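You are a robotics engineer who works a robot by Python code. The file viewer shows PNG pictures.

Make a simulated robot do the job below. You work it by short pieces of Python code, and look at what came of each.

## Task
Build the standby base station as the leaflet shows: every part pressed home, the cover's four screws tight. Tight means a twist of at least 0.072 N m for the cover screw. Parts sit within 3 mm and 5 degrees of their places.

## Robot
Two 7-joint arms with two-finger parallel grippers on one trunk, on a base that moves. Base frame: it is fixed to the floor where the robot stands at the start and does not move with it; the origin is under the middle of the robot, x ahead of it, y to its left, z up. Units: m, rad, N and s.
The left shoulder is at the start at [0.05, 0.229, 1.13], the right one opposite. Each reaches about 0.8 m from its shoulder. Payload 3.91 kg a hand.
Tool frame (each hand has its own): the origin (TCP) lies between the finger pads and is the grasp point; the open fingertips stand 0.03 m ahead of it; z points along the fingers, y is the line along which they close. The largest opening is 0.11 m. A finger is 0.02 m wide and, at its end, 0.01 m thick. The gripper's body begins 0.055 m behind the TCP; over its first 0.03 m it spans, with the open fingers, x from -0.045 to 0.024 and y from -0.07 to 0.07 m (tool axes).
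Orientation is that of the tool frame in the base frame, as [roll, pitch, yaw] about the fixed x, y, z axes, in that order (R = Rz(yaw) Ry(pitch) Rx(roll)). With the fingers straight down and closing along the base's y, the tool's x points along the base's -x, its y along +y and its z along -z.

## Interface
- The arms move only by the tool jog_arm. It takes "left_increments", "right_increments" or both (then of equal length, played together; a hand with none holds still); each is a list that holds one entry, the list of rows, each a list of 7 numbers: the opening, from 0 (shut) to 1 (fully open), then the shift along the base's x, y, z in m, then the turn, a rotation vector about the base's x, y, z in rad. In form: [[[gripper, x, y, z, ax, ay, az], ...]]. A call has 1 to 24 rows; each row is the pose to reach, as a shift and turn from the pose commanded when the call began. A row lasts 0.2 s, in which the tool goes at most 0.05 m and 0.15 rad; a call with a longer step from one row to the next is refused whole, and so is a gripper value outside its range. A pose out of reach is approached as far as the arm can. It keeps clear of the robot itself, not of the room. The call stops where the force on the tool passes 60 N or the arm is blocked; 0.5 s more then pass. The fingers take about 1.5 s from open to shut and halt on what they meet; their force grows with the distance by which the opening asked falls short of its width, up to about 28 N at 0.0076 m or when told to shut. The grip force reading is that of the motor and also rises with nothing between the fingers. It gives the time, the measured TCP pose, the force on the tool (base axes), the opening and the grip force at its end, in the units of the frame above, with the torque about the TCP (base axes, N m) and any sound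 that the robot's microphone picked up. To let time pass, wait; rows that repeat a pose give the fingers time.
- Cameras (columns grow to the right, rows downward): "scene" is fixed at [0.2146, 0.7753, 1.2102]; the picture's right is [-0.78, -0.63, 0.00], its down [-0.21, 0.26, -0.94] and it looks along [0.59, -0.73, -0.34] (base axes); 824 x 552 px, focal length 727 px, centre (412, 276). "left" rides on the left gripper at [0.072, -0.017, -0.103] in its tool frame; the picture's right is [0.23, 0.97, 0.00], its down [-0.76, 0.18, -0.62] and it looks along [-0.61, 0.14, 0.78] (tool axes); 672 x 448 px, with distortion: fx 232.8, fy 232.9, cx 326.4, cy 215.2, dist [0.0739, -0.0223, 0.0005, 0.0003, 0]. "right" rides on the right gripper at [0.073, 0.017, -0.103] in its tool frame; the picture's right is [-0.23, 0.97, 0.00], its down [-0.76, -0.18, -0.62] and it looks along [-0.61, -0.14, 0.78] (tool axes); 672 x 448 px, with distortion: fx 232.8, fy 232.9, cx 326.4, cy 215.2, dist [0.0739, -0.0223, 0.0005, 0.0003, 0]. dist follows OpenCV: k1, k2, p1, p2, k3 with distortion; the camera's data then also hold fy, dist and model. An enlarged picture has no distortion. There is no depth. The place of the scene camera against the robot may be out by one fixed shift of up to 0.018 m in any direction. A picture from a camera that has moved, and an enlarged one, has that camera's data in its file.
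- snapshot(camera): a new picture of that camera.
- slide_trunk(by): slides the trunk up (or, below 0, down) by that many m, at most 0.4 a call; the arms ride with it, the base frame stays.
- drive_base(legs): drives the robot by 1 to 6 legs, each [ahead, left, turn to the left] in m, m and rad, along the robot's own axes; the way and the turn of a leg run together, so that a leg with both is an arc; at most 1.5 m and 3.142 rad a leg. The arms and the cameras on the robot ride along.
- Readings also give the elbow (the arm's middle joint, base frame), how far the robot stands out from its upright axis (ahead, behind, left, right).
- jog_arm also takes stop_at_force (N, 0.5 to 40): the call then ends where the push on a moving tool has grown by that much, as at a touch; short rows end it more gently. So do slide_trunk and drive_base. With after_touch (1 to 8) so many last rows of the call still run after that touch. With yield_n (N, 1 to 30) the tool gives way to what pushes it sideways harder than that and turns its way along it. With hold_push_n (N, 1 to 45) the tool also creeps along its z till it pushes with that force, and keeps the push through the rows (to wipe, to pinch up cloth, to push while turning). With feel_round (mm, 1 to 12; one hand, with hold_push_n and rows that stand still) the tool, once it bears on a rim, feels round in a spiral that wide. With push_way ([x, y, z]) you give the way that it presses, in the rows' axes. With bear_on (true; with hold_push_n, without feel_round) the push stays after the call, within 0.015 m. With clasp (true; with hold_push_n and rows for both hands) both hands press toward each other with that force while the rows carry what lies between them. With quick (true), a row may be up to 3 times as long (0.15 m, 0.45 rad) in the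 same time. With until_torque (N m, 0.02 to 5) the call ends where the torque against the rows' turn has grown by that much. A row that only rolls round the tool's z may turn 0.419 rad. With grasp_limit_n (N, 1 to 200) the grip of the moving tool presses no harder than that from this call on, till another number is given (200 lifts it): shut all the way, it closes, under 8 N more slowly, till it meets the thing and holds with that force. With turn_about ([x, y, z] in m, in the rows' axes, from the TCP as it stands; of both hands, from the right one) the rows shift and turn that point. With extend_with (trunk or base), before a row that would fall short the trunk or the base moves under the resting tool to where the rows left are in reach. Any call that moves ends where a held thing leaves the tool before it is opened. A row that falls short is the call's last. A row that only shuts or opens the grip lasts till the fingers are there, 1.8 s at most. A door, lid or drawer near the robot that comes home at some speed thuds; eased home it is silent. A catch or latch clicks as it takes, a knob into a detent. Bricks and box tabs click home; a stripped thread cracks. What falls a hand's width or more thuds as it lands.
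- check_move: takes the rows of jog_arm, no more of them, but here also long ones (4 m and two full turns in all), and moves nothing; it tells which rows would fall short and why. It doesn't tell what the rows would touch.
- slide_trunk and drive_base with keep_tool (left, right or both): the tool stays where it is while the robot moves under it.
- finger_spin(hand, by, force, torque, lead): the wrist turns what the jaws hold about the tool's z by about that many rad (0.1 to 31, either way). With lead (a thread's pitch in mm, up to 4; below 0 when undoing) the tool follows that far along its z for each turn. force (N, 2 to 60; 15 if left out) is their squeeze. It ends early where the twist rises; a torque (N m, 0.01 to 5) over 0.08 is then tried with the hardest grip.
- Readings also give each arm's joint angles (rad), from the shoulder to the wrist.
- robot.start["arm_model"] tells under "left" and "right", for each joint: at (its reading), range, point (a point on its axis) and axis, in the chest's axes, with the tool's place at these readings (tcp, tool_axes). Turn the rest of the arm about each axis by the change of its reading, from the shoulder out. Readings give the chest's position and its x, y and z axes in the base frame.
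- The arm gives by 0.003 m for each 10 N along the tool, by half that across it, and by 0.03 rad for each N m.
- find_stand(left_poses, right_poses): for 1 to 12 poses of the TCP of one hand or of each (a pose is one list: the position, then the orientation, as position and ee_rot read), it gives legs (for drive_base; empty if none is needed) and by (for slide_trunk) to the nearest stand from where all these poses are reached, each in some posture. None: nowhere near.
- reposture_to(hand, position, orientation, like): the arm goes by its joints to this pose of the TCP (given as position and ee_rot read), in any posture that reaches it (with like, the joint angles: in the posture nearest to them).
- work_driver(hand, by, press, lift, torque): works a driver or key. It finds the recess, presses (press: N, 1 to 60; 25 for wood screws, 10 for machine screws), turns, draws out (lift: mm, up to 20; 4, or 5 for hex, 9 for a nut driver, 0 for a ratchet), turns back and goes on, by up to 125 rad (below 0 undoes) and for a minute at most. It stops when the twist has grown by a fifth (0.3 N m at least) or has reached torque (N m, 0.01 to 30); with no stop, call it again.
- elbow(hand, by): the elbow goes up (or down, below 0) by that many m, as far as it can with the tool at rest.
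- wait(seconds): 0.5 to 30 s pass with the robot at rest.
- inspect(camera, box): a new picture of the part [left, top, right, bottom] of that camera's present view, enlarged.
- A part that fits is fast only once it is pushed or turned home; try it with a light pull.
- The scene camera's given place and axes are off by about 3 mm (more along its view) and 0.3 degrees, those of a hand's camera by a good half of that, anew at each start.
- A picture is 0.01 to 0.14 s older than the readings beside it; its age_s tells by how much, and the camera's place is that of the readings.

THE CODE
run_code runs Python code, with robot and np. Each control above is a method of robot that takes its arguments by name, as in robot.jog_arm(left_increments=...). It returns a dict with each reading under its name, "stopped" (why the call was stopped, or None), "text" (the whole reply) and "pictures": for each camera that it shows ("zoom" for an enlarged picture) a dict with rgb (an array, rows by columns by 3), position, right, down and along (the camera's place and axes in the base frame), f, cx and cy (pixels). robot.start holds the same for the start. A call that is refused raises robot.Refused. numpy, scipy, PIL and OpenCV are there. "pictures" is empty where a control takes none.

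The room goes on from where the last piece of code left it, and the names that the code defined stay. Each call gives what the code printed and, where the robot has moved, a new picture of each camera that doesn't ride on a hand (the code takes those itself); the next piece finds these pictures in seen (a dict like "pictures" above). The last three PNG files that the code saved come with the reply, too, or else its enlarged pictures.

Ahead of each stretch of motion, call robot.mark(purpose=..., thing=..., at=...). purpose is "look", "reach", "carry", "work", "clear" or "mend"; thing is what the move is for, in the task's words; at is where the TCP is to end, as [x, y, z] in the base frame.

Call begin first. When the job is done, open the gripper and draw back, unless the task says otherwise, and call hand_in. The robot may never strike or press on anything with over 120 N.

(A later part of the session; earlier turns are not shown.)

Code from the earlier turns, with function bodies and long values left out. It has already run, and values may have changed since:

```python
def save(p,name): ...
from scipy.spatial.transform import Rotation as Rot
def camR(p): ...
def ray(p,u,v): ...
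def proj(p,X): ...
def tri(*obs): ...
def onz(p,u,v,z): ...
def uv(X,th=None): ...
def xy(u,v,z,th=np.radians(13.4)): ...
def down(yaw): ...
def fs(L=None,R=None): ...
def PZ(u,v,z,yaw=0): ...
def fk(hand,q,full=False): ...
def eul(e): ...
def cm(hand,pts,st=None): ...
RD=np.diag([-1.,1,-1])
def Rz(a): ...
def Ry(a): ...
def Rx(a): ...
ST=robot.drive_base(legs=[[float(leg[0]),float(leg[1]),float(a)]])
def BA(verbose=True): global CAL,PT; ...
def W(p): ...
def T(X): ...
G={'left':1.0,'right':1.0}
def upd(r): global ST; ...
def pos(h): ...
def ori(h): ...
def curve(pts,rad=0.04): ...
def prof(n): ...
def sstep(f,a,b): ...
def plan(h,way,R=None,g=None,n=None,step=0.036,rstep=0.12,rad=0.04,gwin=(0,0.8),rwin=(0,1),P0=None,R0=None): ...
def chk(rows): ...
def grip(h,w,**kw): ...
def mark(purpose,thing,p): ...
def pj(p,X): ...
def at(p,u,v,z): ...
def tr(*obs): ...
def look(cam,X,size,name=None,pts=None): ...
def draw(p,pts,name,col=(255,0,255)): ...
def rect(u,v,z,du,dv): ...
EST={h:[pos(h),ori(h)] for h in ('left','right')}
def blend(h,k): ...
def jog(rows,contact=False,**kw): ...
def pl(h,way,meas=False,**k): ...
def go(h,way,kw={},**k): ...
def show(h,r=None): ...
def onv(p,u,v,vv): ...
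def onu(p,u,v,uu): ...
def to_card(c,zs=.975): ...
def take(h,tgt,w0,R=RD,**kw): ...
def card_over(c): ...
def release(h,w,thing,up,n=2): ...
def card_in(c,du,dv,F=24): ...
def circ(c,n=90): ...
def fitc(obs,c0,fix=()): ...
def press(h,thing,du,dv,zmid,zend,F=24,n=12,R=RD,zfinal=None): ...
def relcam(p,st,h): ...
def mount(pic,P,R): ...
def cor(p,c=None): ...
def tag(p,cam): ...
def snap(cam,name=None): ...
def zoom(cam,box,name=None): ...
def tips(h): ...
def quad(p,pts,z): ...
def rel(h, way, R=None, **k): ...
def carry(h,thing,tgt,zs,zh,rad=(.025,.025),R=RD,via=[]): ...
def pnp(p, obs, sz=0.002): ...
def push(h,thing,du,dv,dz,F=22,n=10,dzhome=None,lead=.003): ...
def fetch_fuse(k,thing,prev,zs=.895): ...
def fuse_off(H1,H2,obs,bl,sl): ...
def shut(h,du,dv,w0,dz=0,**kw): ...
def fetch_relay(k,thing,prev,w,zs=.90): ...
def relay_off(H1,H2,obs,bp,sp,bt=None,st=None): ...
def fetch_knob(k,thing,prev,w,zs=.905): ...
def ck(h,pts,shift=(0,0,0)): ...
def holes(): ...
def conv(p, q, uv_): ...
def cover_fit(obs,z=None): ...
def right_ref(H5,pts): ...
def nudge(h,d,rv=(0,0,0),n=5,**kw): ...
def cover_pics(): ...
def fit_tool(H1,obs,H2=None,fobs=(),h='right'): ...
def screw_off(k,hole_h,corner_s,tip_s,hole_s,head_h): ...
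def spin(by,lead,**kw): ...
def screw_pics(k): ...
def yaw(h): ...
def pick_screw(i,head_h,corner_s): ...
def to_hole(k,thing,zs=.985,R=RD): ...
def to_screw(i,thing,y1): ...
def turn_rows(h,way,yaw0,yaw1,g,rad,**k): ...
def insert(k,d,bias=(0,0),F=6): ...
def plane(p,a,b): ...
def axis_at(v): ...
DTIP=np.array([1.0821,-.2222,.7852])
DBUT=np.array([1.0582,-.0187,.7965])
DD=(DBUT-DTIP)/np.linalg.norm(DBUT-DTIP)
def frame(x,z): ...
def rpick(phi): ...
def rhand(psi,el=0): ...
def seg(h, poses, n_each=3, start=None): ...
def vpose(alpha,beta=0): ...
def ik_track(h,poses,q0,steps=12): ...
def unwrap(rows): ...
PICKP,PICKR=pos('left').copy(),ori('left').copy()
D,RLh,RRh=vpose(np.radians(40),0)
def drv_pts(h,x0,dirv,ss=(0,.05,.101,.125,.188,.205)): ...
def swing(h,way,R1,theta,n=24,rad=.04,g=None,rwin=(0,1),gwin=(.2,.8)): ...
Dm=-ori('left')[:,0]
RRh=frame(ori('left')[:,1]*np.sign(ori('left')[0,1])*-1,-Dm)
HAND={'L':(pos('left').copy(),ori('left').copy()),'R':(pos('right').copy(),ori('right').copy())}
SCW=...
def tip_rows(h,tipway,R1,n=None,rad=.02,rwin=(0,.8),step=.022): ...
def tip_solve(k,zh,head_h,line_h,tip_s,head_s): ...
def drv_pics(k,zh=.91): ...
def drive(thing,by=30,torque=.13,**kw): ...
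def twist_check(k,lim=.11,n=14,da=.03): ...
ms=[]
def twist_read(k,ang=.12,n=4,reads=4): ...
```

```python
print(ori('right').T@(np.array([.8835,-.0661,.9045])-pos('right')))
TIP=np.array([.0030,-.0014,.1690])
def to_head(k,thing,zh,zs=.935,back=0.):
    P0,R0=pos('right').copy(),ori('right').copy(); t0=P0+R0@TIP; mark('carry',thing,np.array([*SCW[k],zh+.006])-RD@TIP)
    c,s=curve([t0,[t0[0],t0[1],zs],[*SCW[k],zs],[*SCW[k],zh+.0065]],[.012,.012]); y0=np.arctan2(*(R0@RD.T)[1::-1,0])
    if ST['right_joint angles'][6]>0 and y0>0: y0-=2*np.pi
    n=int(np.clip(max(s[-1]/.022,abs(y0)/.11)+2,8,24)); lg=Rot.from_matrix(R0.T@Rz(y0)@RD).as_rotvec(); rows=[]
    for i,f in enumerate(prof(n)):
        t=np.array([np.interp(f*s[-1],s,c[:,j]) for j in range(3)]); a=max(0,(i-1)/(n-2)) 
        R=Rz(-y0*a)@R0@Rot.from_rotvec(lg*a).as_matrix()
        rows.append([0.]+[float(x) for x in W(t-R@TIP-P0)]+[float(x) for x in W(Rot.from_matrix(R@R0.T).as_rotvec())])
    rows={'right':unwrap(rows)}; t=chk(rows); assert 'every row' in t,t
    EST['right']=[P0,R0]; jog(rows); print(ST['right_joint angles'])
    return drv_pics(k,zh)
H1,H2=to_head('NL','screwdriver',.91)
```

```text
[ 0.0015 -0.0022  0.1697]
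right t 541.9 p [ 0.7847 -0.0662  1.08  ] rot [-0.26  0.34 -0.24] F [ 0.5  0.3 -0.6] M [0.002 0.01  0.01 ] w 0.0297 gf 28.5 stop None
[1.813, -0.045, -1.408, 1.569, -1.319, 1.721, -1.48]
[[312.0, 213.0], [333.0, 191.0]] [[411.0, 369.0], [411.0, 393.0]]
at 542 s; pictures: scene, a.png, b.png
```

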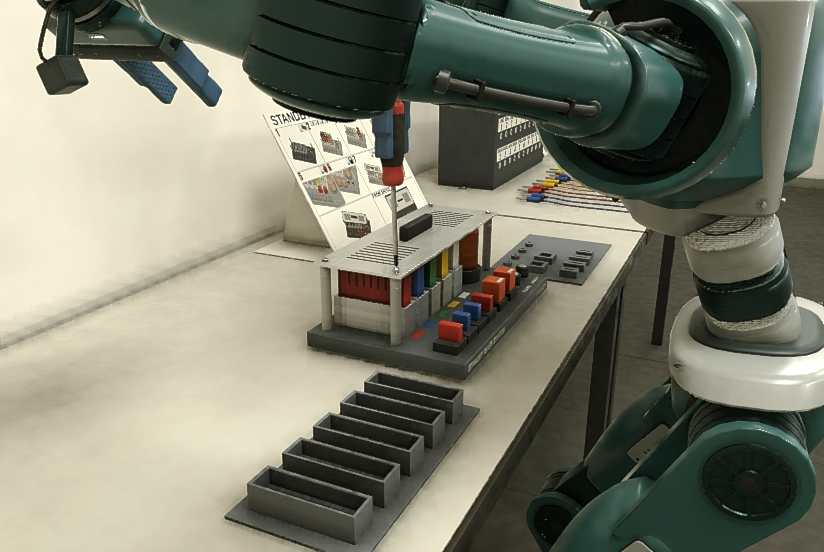

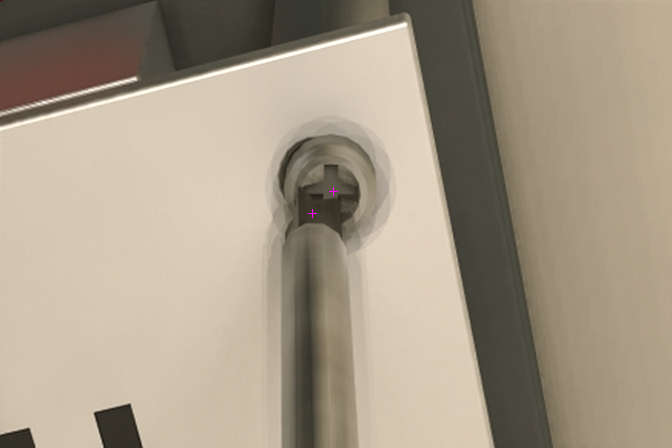

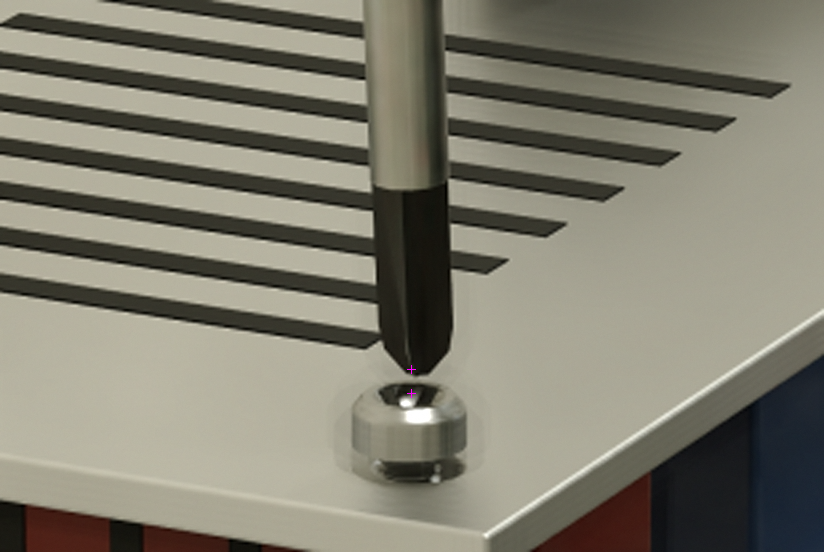

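```python
d=tip_solve('NL',.91,(331,189),((314,235),(321,447)),(416,374),(409,394)); print(d)
assert np.abs(d[:2]).max()<.004
p=pos('right'); rel('right',[p+[d[0],d[1],d[2]+.0045]],n=2)
r=drive('near left cover screw')
H1,H2=drv_pics('NL',.908)
```

```text
head [ 0.7797 -0.0659  0.9099] hand shift [0.1855 0.1517 0.    ] tip [ 0.78   -0.0678  0.9109] in tool [ 0.0039 -0.0011  0.1691] tip px [312.9148 202.1339]
[-0.0004  0.0019 -0.001 ]
right t 542.6 p [ 0.7838 -0.0634  1.0834] rot [-0.2   0.46 -0.53] F [-0.3 -0.3 -1.8] M [-0.01   0.002  0.02 ] w 0.0297 gf 27.8 stop None
right t 604.7 p [ 0.7799 -0.0657  1.0783] rot [  1.44  -0.27 116.87] F [-0.1  0.4 -0.8] M [ 0.017  0.027 -0.01 ] w 0.0292 gf 28.2 stop None
    turned: 18.117
[2.173, -0.042, -1.768, 1.588, -0.941, 1.361, 2.608]
[[334.0, 202.0], [339.0, 193.0]] [[404.0, 387.0], [411.0, 401.0]]
at 605 s; pictures: scene, a.png, b.png
```

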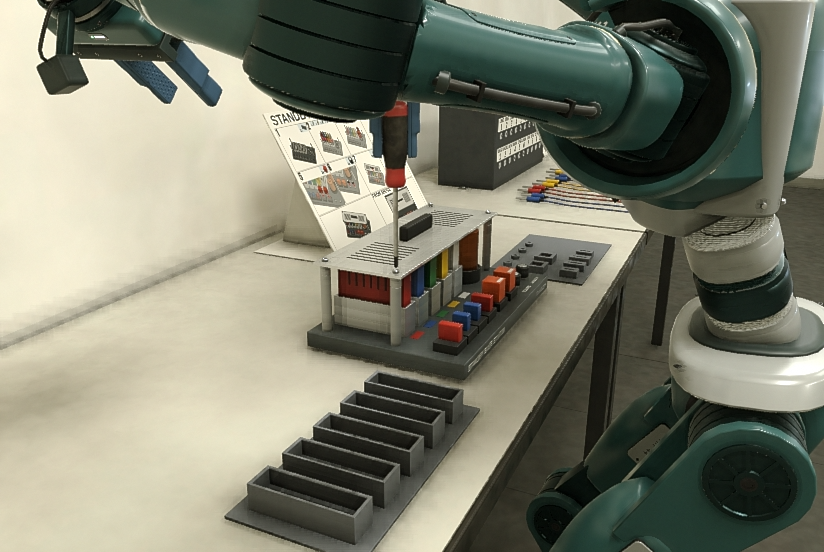

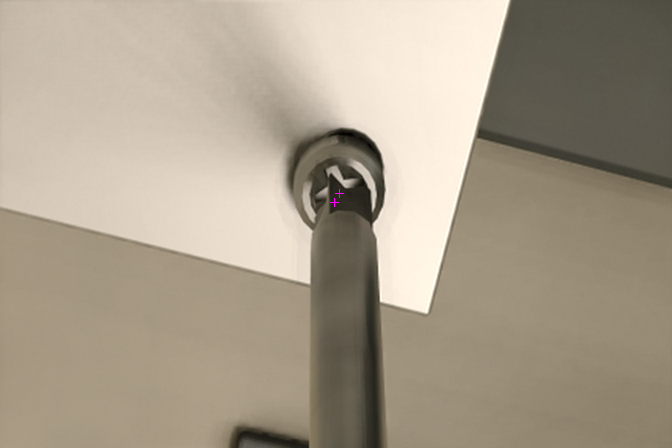

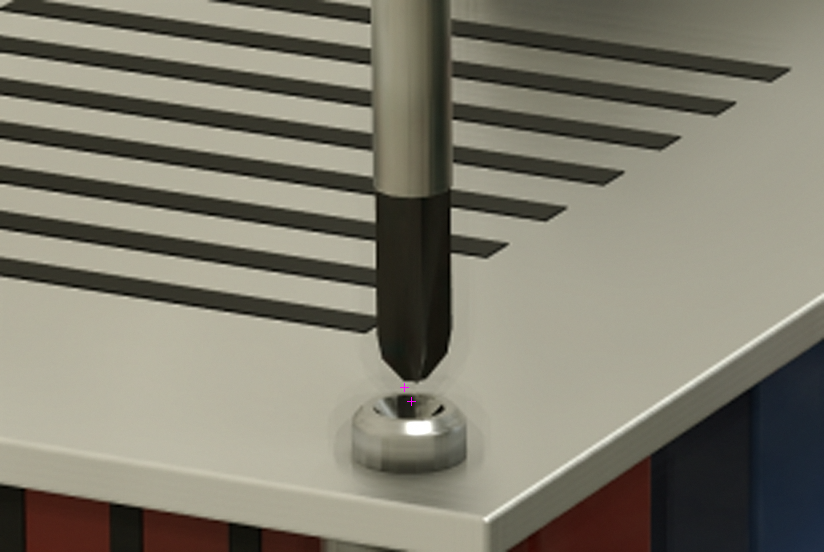

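```python
r=drive('near left cover screw',by=10)
H1,H2=drv_pics('NL',.908)
```

```text
right t 612.6 p [ 0.7803 -0.0638  1.0733] rot [ -0.01  -0.98 -12.45] F [ 0.3 -0.8  0.2] M [0.002 0.01  0.04 ] w 0.0292 gf 27.9 stop the twist has grown
    turned: 0.541 | stopped: the twist has grown
[1.831, -0.044, -1.436, 1.6, -1.323, 1.686, -1.246]
[[345.0, 180.0], [334.0, 193.0]] [[400.0, 449.0], [411.0, 401.0]]
at 613 s; pictures: scene, a.png, b.png
```

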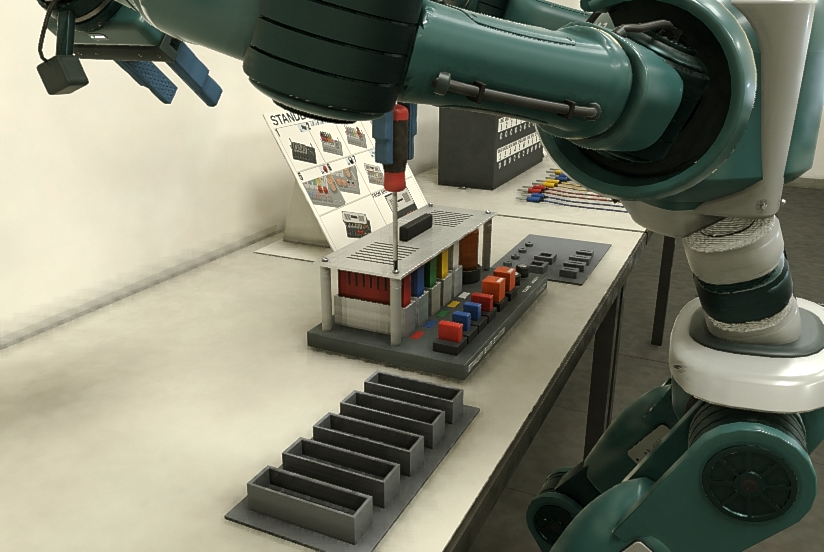

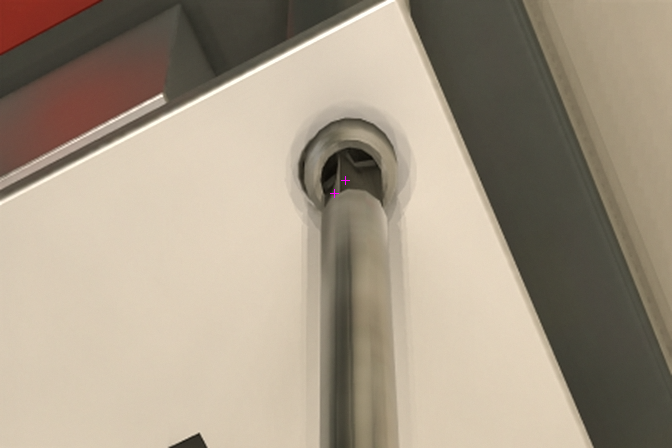

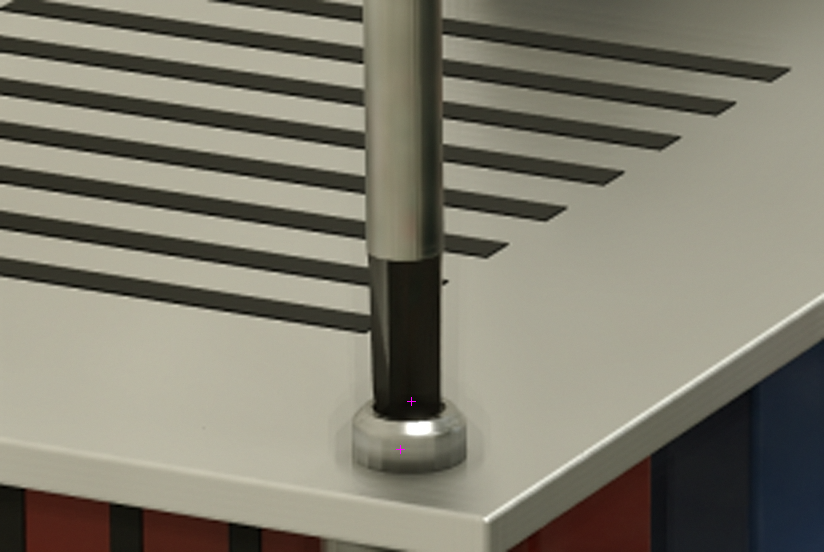

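```python
ta=twist_check('NL',lim=.14,n=12)
ok=bool(ST['stopped']) and 'torque' in ST['stopped']
if ok:
    TIP=np.array([.0035,-.0011,.1691])
    H1,H2=to_head('NR','screwdriver',.9077,zs=.94)
```

```text
right t 614.6 p [ 0.7802 -0.0634  1.0733] rot [ -0.25  -0.95 -18.82] F [-0.4 -0.8  0.6] M [-0.019  0.005  0.06 ] w 0.0292 gf 27.9 stop stopped in row 8 (right hand): the torque grew by the amount asked; the commanded pose is now the measured one
    stopped in row 8 (right hand): the torque grew by the amount asked; the commanded pose is now the measured one
turned -6.370448845255906 twist at the tip 0.06022757343410123
right t 618.8 p [ 0.7819 -0.4022  1.0828] rot [-0.09 -0.23 -0.07] F [-1.1  0.4 -1.5] M [-0.026 -0.025  0.01 ] w 0.0292 gf 27.7 stop None
[1.822, 1.079, -1.377, 2.185, -1.227, 1.833, -1.972]
[[313.0, 217.0], [336.0, 191.0]] [[423.0, 309.0], [416.0, 372.0]]
at 619 s; pictures: scene, a.png, b.png
```

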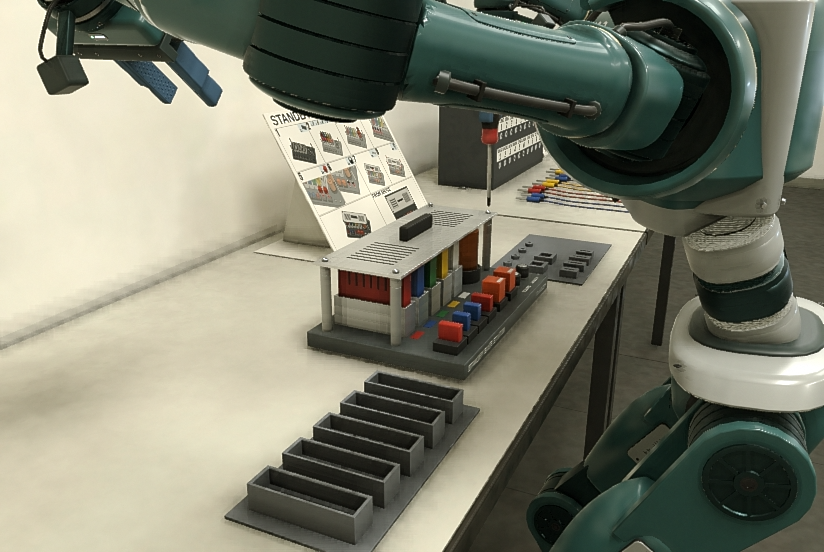

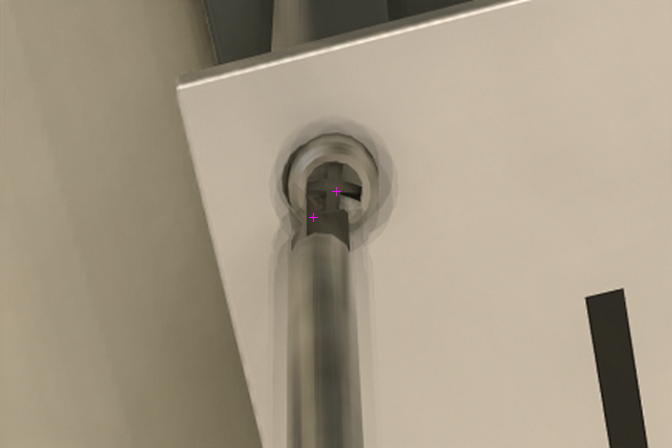

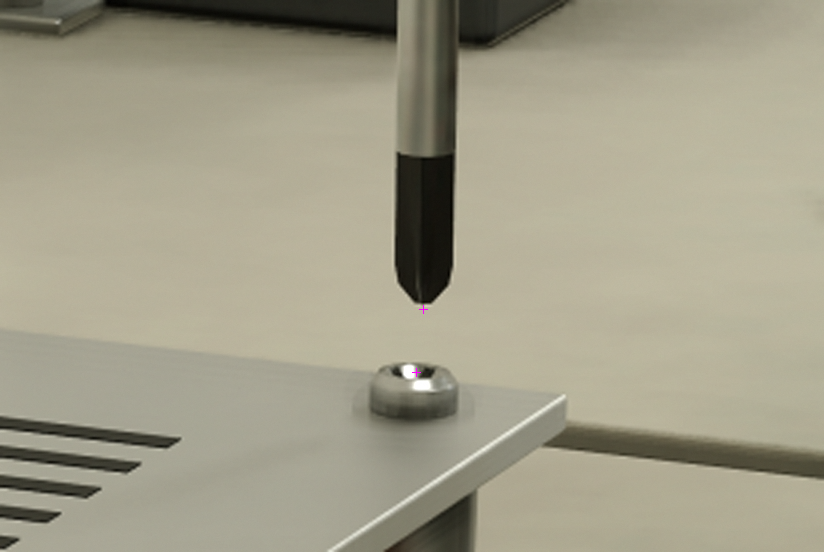

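```python
d=tip_solve('NR',.9077,(334,191),((320,245),(326,447)),(422,302),(415,371)); print(d)
assert np.abs(d[:2]).max()<.004
p=pos('right'); rel('right',[p+[d[0],d[1],d[2]+.005]],n=2)
r=drive('near right cover screw',by=10)
H1,H2=drv_pics('NR',.908)
```

```text
head [ 0.7788 -0.4013  0.9077] hand shift [0.029  0.1528 0.    ] tip [ 0.7789 -0.4028  0.9147] in tool [ 0.0037 -0.0005  0.1681] tip px [319.1541 216.5211]
[-0.0001  0.0015 -0.0069]
right t 619.6 p [ 0.7807 -0.3981  1.0822] rot [-0.09 -0.23 -0.07] F [-0.4 -1.  -1.6] M [0.   0.   0.02] w 0.0292 gf 27.8 stop None
right t 638.7 p [ 0.7766 -0.4014  1.0739] rot [  0.12  -1.74 -42.01] F [ 0.6  0.3 -0.4] M [ 0.005  0.019 -0.01 ] w 0.0292 gf 27.8 stop the twist has grown
    turned: 0.07 | stopped: the twist has grown
[1.798, 1.093, -1.37, 2.234, -1.264, 1.815, -1.222]
[[325.0, 174.0], [331.0, 187.0]] [[420.0, 408.0], [416.0, 377.0]]
at 639 s; pictures: scene, a.png, b.png
```

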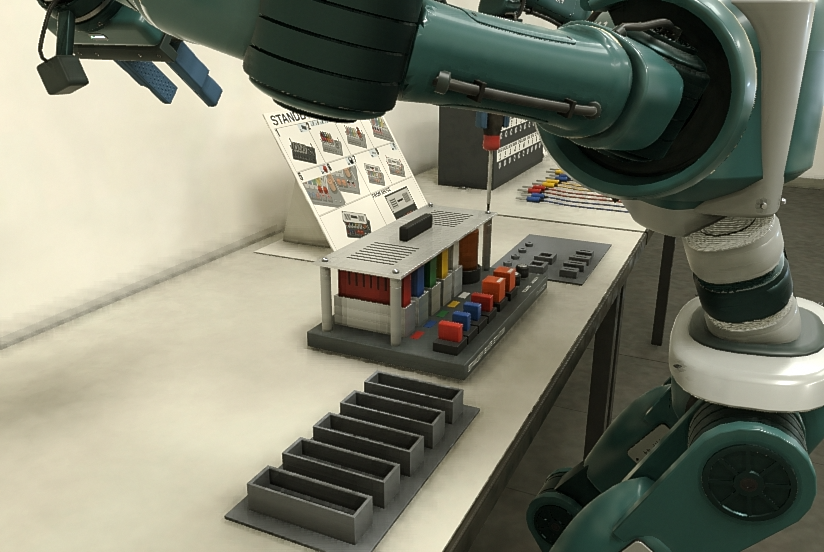

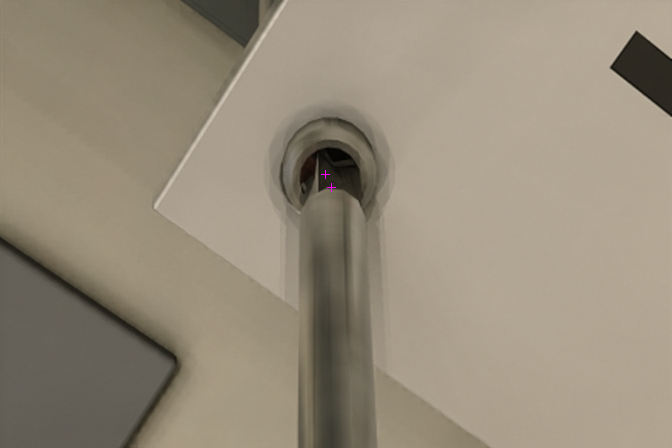

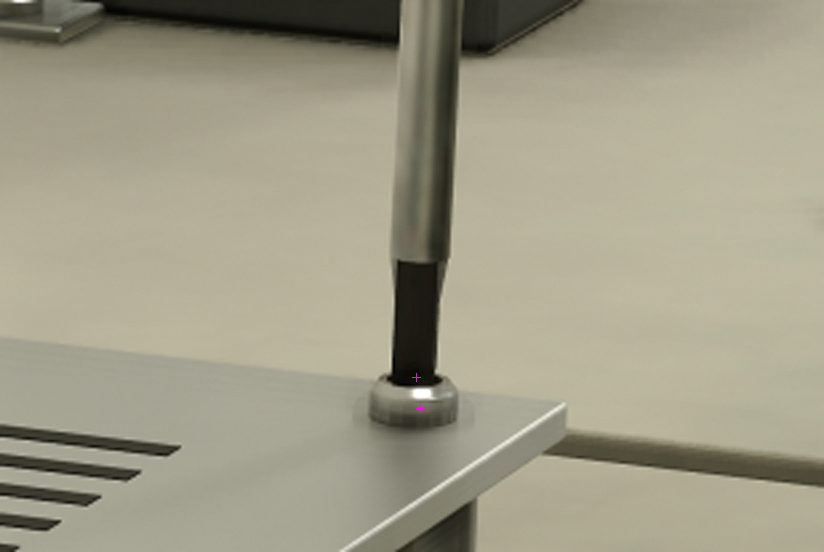

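```python
ta=twist_check('NR',lim=.14,n=12)
ok=bool(ST['stopped']) and 'torque' in ST['stopped']
if ok:
    TIP=np.array([.0037,-.0005,.1685])
    H1,H2=to_head('FR','screwdriver',.91,zs=.93)
```

```text
right t 640.6 p [ 0.7758 -0.4024  1.0729] rot [  0.63  -1.57 -47.62] F [-0.6 -0.6  0.3] M [-0.01   0.002  0.01 ] w 0.0292 gf 27.5 stop stopped in row 7 (right hand): the torque grew by the amount asked; the commanded pose is now the measured one
    stopped in row 7 (right hand): the torque grew by the amount asked; the commanded pose is now the measured one
turned -5.61498639228206 twist at the tip 0.011107140760968904
right t 642.9 p [ 0.8875 -0.4003  1.0848] rot [-0.03 -0.23  0.04] F [ 0.1 -0.3 -0.9] M [ 0.049 -0.012 -0.04 ] w 0.0292 gf 28.4 stop None
[1.759, 0.874, -1.403, 1.775, -1.386, 1.848, -2.201]
[[341.0, 226.0], [332.0, 192.0]] [[388.0, 304.0], [404.0, 363.0]]
at 643 s; pictures: scene, a.png, b.png
```

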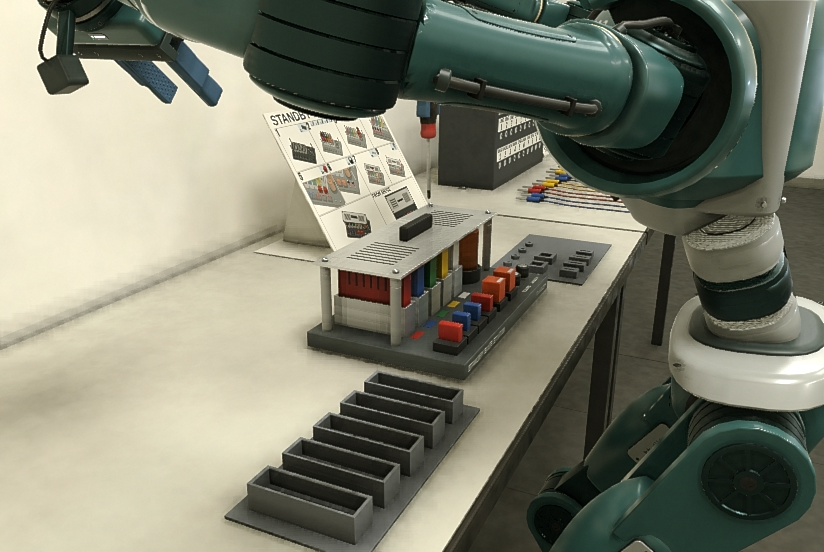

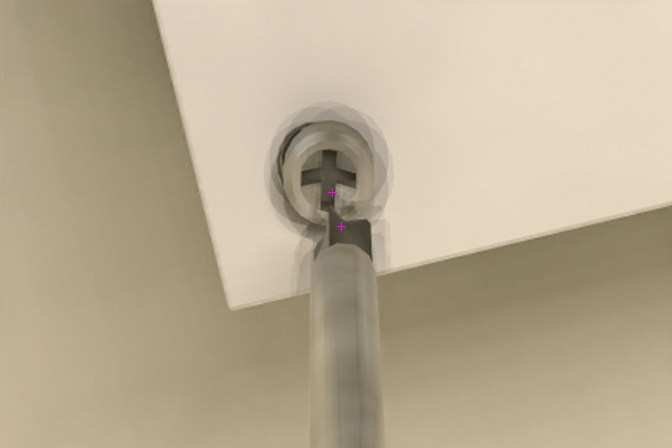

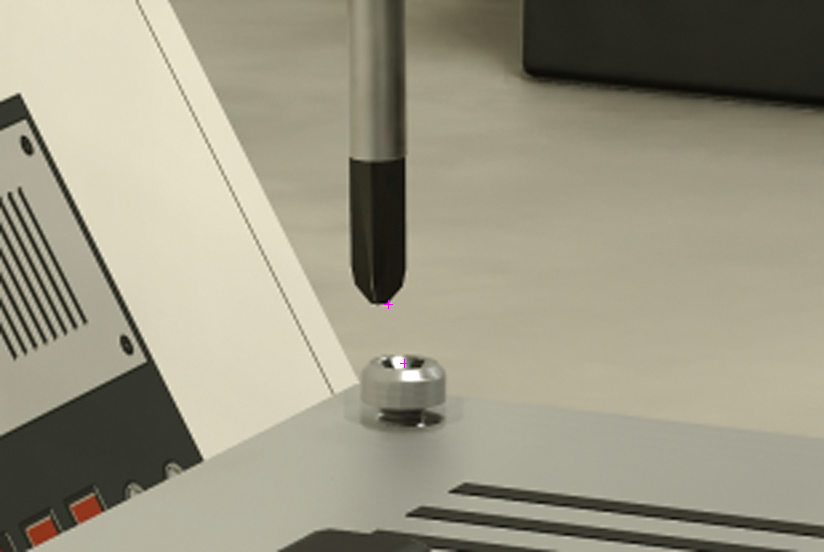

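```python
d=tip_solve('FR',.91,(328,178),((342,255),(347,447)),(378,302),(403,362)); print(d)
assert np.abs(d[:2]).max()<.004
p=pos('right'); rel('right',[p+[d[0]*.85,d[1]*.85,d[2]+.005]],n=2)
r=drive('far right cover screw')
H1,H2=drv_pics('FR',.908)
```

```text
head [ 0.8829 -0.4014  0.9101] hand shift [1.3532 0.1347 0.    ] tip [ 0.8856 -0.4007  0.9165] in tool [ 0.004  -0.0005  0.1683] tip px [341.1913 223.9466]
[-0.0027 -0.0007 -0.0064]
right t 643.7 p [ 0.8854 -0.4016  1.0854] rot [ 0.03 -0.17 -0.07] F [-0.2  0.6 -0.6] M [-0.039  0.009  0.01 ] w 0.0292 gf 27.5 stop None
right t 700.1 p [ 0.8816 -0.4004  1.0789] rot [  0.85  -0.62 103.63] F [-0.4  0.1 -1.1] M [0.021 0.046 0.01 ] w 0.0292 gf 28.2 stop None
    turned: 16.895
[1.836, 0.901, -1.518, 1.805, -1.333, 1.775, 2.269]
[[341.0, 205.0], [336.0, 196.0]] [[408.0, 344.0], [403.0, 365.0]]
at 700 s; pictures: scene, a.png, b.png
```

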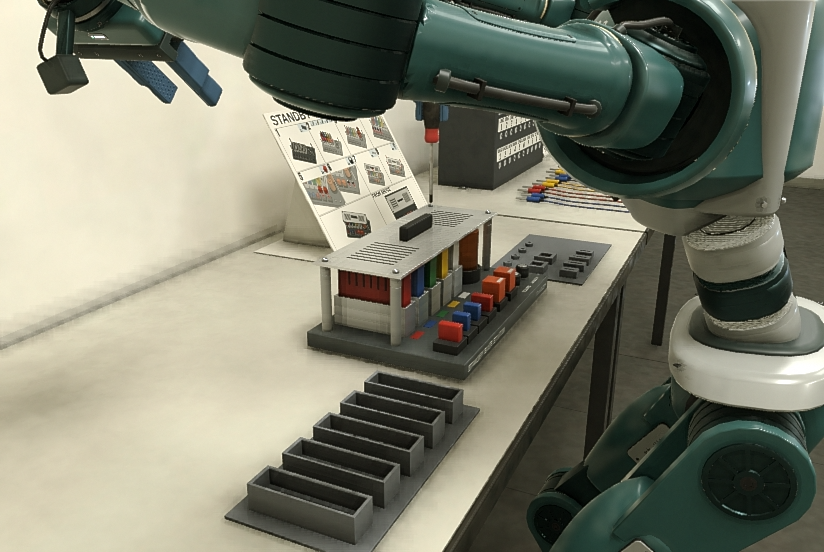

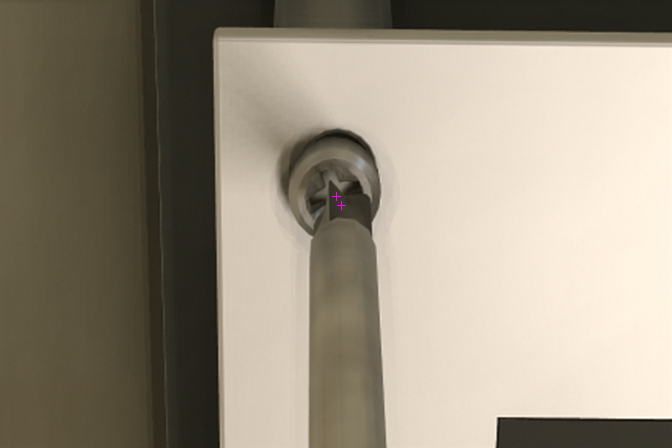

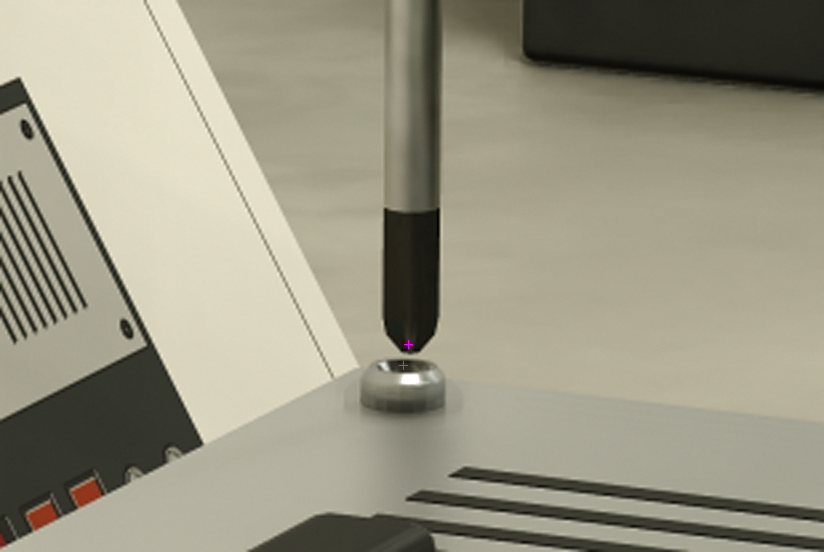

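```python
r=drive('far right cover screw',by=10)
if r['stopped'] and 'twist' in r['stopped']: ta=twist_check('FR',lim=.14,n=12)
H1,H2=drv_pics('FR',.908)
```

```text
right t 707.6 p [ 0.8814 -0.4012  1.0725] rot [  1.48   0.32 168.26] F [-0.3  0.6 -0.9] M [ 0.025 -0.026 -0.02 ] w 0.0288 gf 28.2 stop the twist has grown
    turned: 1.71 | stopped: the twist has grown
[1.754, 0.888, -1.428, 1.799, -1.374, 1.833, 1.154]
right t 709.8 p [ 0.8811 -0.3996  1.0738] rot [  1.08   0.51 159.67] F [-0.1  0.5  0. ] M [-0.032 -0.003  0.04 ] w 0.0288 gf 28.2 stop stopped in row 9 (right hand): the torque grew by the amount asked; the commanded pose is now the measured one
    stopped in row 9 (right hand): the torque grew by the amount asked; the commanded pose is now the measured one
turned -8.594366926962369 twist at the tip 0.039281960788816954
[[330.0, 193.0], [331.0, 195.0]] [[406.0, 392.0], [403.0, 365.0]]
at 710 s; pictures: scene, a.png, b.png
```

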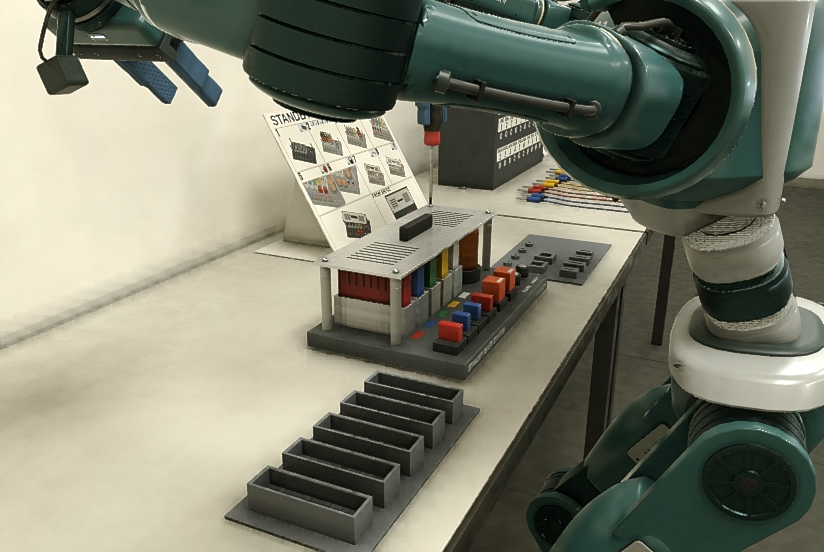

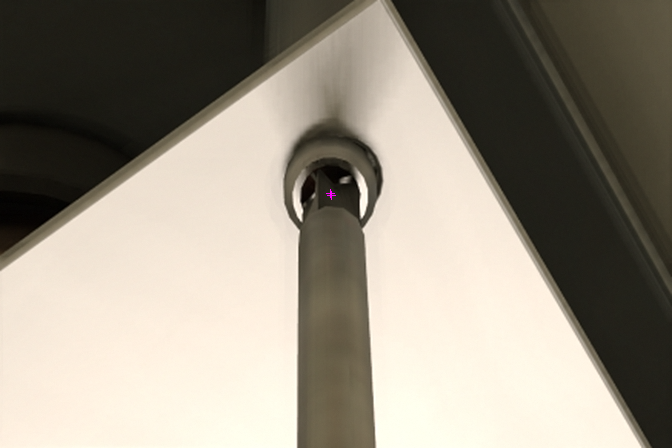

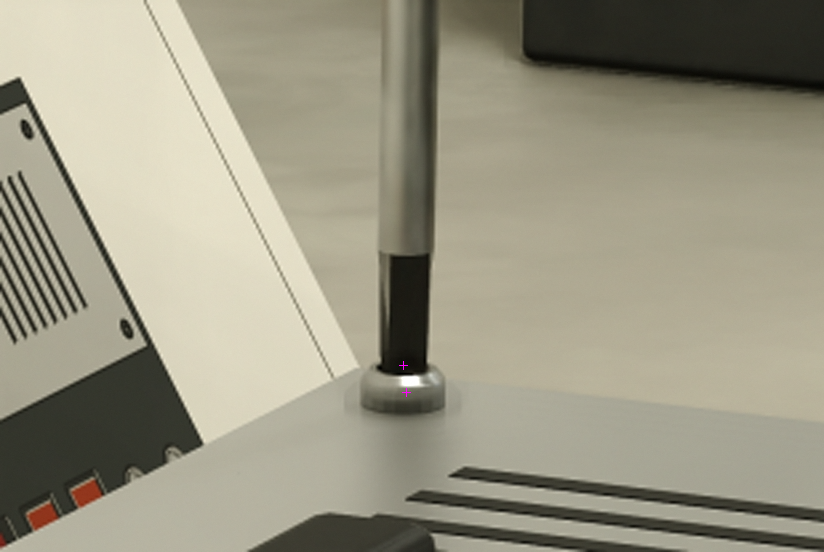

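```python
import inspect as _i
print(pos('right'), pos('left'))
print(np.round(ori('right'),3)); print(np.round(ori('left'),3))
print(EST)
print(G)
print(HAND)
print(PICKP, PICKR, Dm, D, DD)
print(ST.keys())
```

```text
[ 0.8811 -0.3996  1.0738] [0.8996 0.1605 1.1487]
[[ 0.938 -0.347 -0.014]
 [-0.347 -0.938 -0.004]
 [-0.012  0.009 -1.   ]]
[[ 0.     1.     0.   ]
 [ 0.643 -0.    -0.766]
 [-0.766  0.    -0.643]]
{'left': [array([0.8995, 0.1601, 1.1496]), array([[ 0.0011,  1.    ,  0.0003],
       [ 0.6418, -0.0004, -0.7669],
       [-0.7669,  0.001 , -0.6418]])], 'right': [array([ 0.8811, -0.3996,  1.0738]), array([[ 0.9376, -0.3474, -0.0142],
       [-0.3474, -0.9377, -0.0039],
       [-0.012 ,  0.0086, -0.9999]])]}
{'left': 0.41818181818181815, 'right': 0}
{'L': (array([ 0.8998, -0.0818,  1.0709]), array([[-0.0021,  1.    , -0.006 ],
       [ 0.6433, -0.0032, -0.7656],
       [-0.7656, -0.0055, -0.6433]])), 'R': (array([ 0.9002, -0.1362,  1.1   ]), array([[-1.    ,  0.0054,  0.0033],
       [ 0.0063,  0.7651,  0.6439],
       [ 0.001 ,  0.6439, -0.7651]]))}
[ 1.0666 -0.1111  0.8154] [[ 0.1145 -0.9884  0.0993]
 [-0.9918 -0.1081  0.0675]
 [-0.056  -0.1062 -0.9928]] [-0.0037 -0.6456  0.7637] [ 0.     -0.6428  0.766 ] [-0.1165  0.9917  0.0551]
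dict_keys(['stopped', 'text', 'time', 'left_position', 'left_ee_rot', 'left_force', 'left_ft_torque', 'left_gripper_width', 'left_grasp_force', 'left_joint angles', 'left_elbow', 'right_position', 'right_ee_rot', 'right_force', 'right_ft_torque', 'right_gripper_width', 'right_grasp_force', 'right_joint angles', 'right_elbow', "right joints allow a turn about the tool's z of", 'trunk travel left (down, up)', 'robot x, y, heading', 'stands out', 'chest position', 'chest axes', 'stopped in row 9 (right hand)', 'pictures'])
at 710 s; pictures: none, as the robot has not moved
```

```python
p=pos('right')
mark('clear','screwdriver',[p[0],p[1],1.108])
r=rel('right',[[p[0],p[1],1.108]],n=4)
print(r['stopped'], r['right_force'], r['right_gripper_width'], r['right_joint angles'])
PRh2,RRh2=HAND['R']
rowsR=swing('right',[[0.890,-0.27,1.125],list(PRh2)],RRh,np.radians(200.3),n=24,rwin=(0,1))
PLpre=HAND['L'][0]-0.09*RLh[:,2]
print(PLpre)
rowsL=pl('left',[list(PLpre)],R=RLh,n=24)
print(len(rowsL),len(rowsR))
# tip heights on the way
P0,R0=EST['right']
for rr in rowsR[::2]+[rowsR[-1]]:
    P=P0+T(rr[1:4]); R=Rot.from_rotvec(T(rr[4:7])).as_matrix()@R0
    print(np.round(P,3),np.round(P+R@TIP,3),np.round(P+R@np.array([.073,.017,-.103]),3))
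print(chk({'right':rowsR,'left':rowsL}))
```

```text
right t 711.0 p [ 0.8818 -0.3994  1.1076] rot [  1.13   0.34 159.78] F [-0.2  0.5 -0.8] M [ 0.027 -0.017  0.01 ] w 0.0288 gf 27.9 stop None
None [-0.3, 0.4, -0.8] 0.0288 [1.904, 0.869, -1.513, 1.751, -1.283, 1.845, 1.286]
max turn 0.1485852753476383 max rv step 0.17072379710539104
[ 0.8998 -0.0128  1.1288]
24 24
[ 0.882 -0.396  1.108] [ 0.882 -0.402  0.94 ] [ 0.951 -0.425  1.211]
[ 0.882 -0.383  1.11 ] [ 0.886 -0.399  0.942] [ 0.957 -0.385  1.213]
[ 0.884 -0.362  1.113] [ 0.895 -0.384  0.946] [ 0.953 -0.336  1.216]
[ 0.886 -0.335  1.116] [ 0.909 -0.361  0.952] [ 0.941 -0.285  1.22 ]
[ 0.887 -0.308  1.12 ] [ 0.925 -0.332  0.957] [ 0.921 -0.241  1.223]
[ 0.889 -0.281  1.122] [ 0.941 -0.296  0.962] [ 0.897 -0.206  1.224]
[ 0.891 -0.254  1.121] [ 0.954 -0.253  0.964] [ 0.871 -0.179  1.222]
[ 0.893 -0.227  1.117] [ 0.962 -0.206  0.964] [ 0.847 -0.163  1.217]
[ 0.895 -0.201  1.112] [ 0.962 -0.156  0.964] [ 0.828 -0.156  1.21 ]
[ 0.897 -0.174  1.107] [ 0.954 -0.106  0.964] [ 0.816 -0.155  1.203]
[ 0.899 -0.152  1.103] [ 0.937 -0.063  0.965] [ 0.813 -0.162  1.197]
[ 0.9   -0.139  1.101] [ 0.912 -0.035  0.968] [ 0.82  -0.179  1.192]
[ 0.9   -0.136  1.1  ] [ 0.897 -0.028  0.971] [ 0.827 -0.19   1.189]
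every row is in reach
at 711 s; pictures: scene
```

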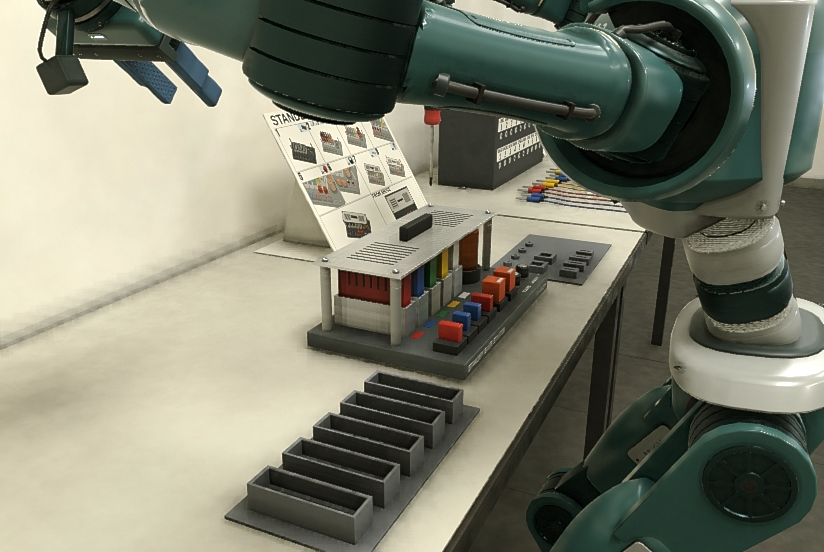

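```python
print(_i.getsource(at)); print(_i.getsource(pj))
s=seen['scene']
for px in [(255,252),(320,262),(336,252),(428,212)]:
    print(px, at(s,px,0.782))
for X in [DTIP,DBUT,[0.962,-0.206,0.964],[0.941,-0.296,0.962]]:
    print(X,pj(s,X))
p=zoom('scene',[230,80,530,281],'z1')
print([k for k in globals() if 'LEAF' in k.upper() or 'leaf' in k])
```

```text
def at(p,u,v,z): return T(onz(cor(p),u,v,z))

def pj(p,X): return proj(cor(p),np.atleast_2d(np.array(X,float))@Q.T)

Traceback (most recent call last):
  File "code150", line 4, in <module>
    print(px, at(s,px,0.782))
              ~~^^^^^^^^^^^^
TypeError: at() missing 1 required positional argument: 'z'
at 711 s; pictures: none, as the robot has not moved
```

```python
for px in [(255,252),(320,262),(336,252),(428,212)]:
    print(px, at(s,*px,0.782))
for X in [DTIP,DBUT,[0.962,-0.206,0.964],[0.941,-0.296,0.962]]:
    print(X,pj(s,X))
p=zoom('scene',[230,80,530,281],'z1')
```

```text
Traceback (most recent call last):
  File "code151", line 2, in <module>
    print(px, at(s,*px,0.782))
              ~~^^^^^^^^^^^^^
  File "code17", line 65, in at
    def at(p,u,v,z): return T(onz(cor(p),u,v,z))
                                  ~~~^^^
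  File "code46", line 10, in cor
    return cor0(p,c)
  File "code16", line 42, in cor
    i=CI[p['cam']]; R=camR(p); pos=np.array(p['position'])+R@c[i:i+3]; R=R@Rot.from_rotvec(c[i+3:i+6]).as_matrix()
         ~^^^^^^^
KeyError: 'cam'
at 711 s; pictures: none, as the robot has not moved
```

```python
s=snap('scene')
for px in [(255,252),(320,262),(336,252),(428,212)]:
    print(px, at(s,*px,0.782))
for X in [DTIP,DBUT,[0.962,-0.206,0.964],[0.941,-0.296,0.962]]:
    print(X,pj(s,X))
p=zoom('scene',[230,80,530,281],'z1')
```

```text
(255, 252) [ 1.2368 -0.3712  0.782 ]
(320, 262) [ 1.0919 -0.374   0.782 ]
(336, 252) [ 1.0977 -0.4403  0.782 ]
(428, 212) [ 1.0685 -0.805   0.782 ]
[ 1.0821 -0.2222  0.7852] [275.5724 286.4798]
[ 1.0582 -0.0187  0.7965] [203.3206 326.1081]
[0.962, -0.206, 0.964] [328.8183 189.3873]
[0.941, -0.296, 0.962] [370.1992 180.9476]
Traceback (most recent call last):
  File "code152", line 6, in <module>
    p=zoom('scene',[230,80,530,281],'z1')
  File "code46", line 21, in zoom
    if name: save(p,name)
             ~~~~^^^^^^^^
  File "code1", line 6, in save
    Image.fromarray(np.asarray(p['rgb']).astype(np.uint8)).save(name)
    ~~~~~~~~~~~~~~~~~~~~~~~~~~~~~~~~~~~~~~~~~~~~~~~~~~~~~~~~~~~^^^^^^
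ValueError: unknown file extension:
at 711 s; pictures: 870_zoom.png
```

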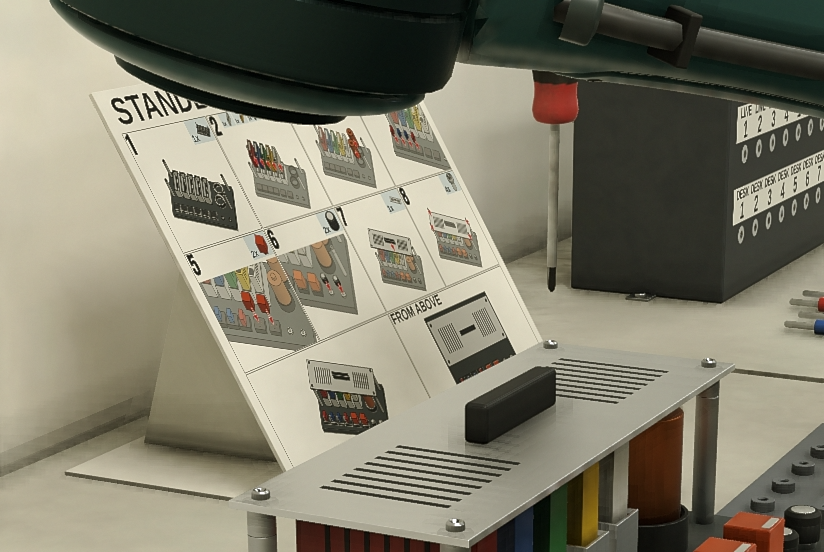

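```python
mark('carry','screwdriver',list(PRh2))
try:
    r=jog({'right':rowsR,'left':rowsL})
except robot.Refused as e:
    print('refused',e)
    r=jog({'right':rowsR,'left':rowsL},quick=True)
print(r['stopped'], r['right_joint angles'], r['left_joint angles'])
print(pos('right'),np.round(ori('right'),3)); print(pos('left'),np.round(ori('left'),3))
# driver axis points from the right hand's pose
ax=[pos('right')+ori('right')@(TIP*(0.1685-s_)/0.1685) for s_ in (0,.05,.101,.113,.125,.1685)]
print(np.round(ax,4))
pL=look('left',ax[3],300,'hl.png',pts=ax)
```

```text
right t 716.4 p [ 0.9012 -0.137   1.0996] rot [40.25 -0.44 -0.17] F [-0.4  0.2 -0.1] M [-0.01   0.002 -0.02 ] w 0.0288 gf 28.2 stop None
left t 716.4 p [ 0.8995 -0.0142  1.1271] rot [-39.15 -38.91 -83.91] F [-0.3  0.2  0.4] M [0.002 0.01  0.   ] w 0.046 gf 0.0 stop None
None [1.6, 0.478, -1.293, 1.665, -1.271, 1.199, -1.948] [1.951, 1.0, -1.742, 1.723, -0.654, 1.134, 2.164]
[ 0.9012 -0.137   1.0996] [[-1.     0.     0.008]
 [ 0.005  0.763  0.646]
 [-0.006  0.646 -0.763]]
[ 0.8995 -0.0142  1.1271] [[ 0.002  1.    -0.004]
 [ 0.643 -0.004 -0.766]
 [-0.766 -0.001 -0.643]]
[[ 0.8988 -0.0285  0.9707]
 [ 0.8995 -0.0607  1.0089]
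 [ 0.9002 -0.0935  1.0479]
 [ 0.9004 -0.1012  1.0571]
 [ 0.9006 -0.109   1.0663]
 [ 0.9012 -0.137   1.0996]]
at 716 s; pictures: scene, hl.png
```

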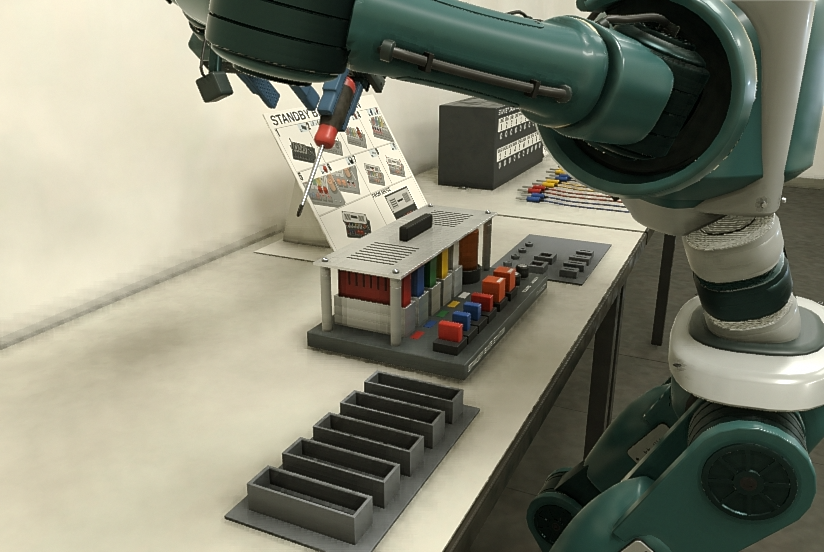

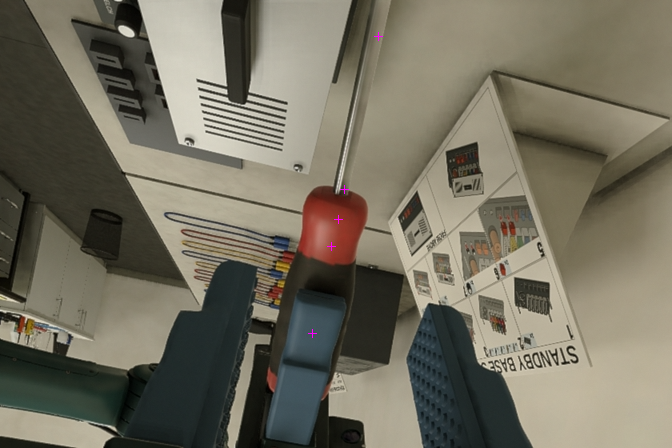

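```python
def ray(p,x,y):
    q=cor(p); d=np.array(q['along'])+np.array(q['right'])*(x-q['cx'])/q['f']+np.array(q['down'])*(y-q['cy'])/q['f']
    return T(q['position']),T(d/np.linalg.norm(d))
pL=look('left',ax[3],120,'hl.png',pts=ax)
pS=look('scene',ax[2],140,'hs.png',pts=ax)
pR=look('right',ax[2],260,'hr.png',pts=ax)
```

```text
at 716 s; pictures: hl.png, hs.png, hr.png
```

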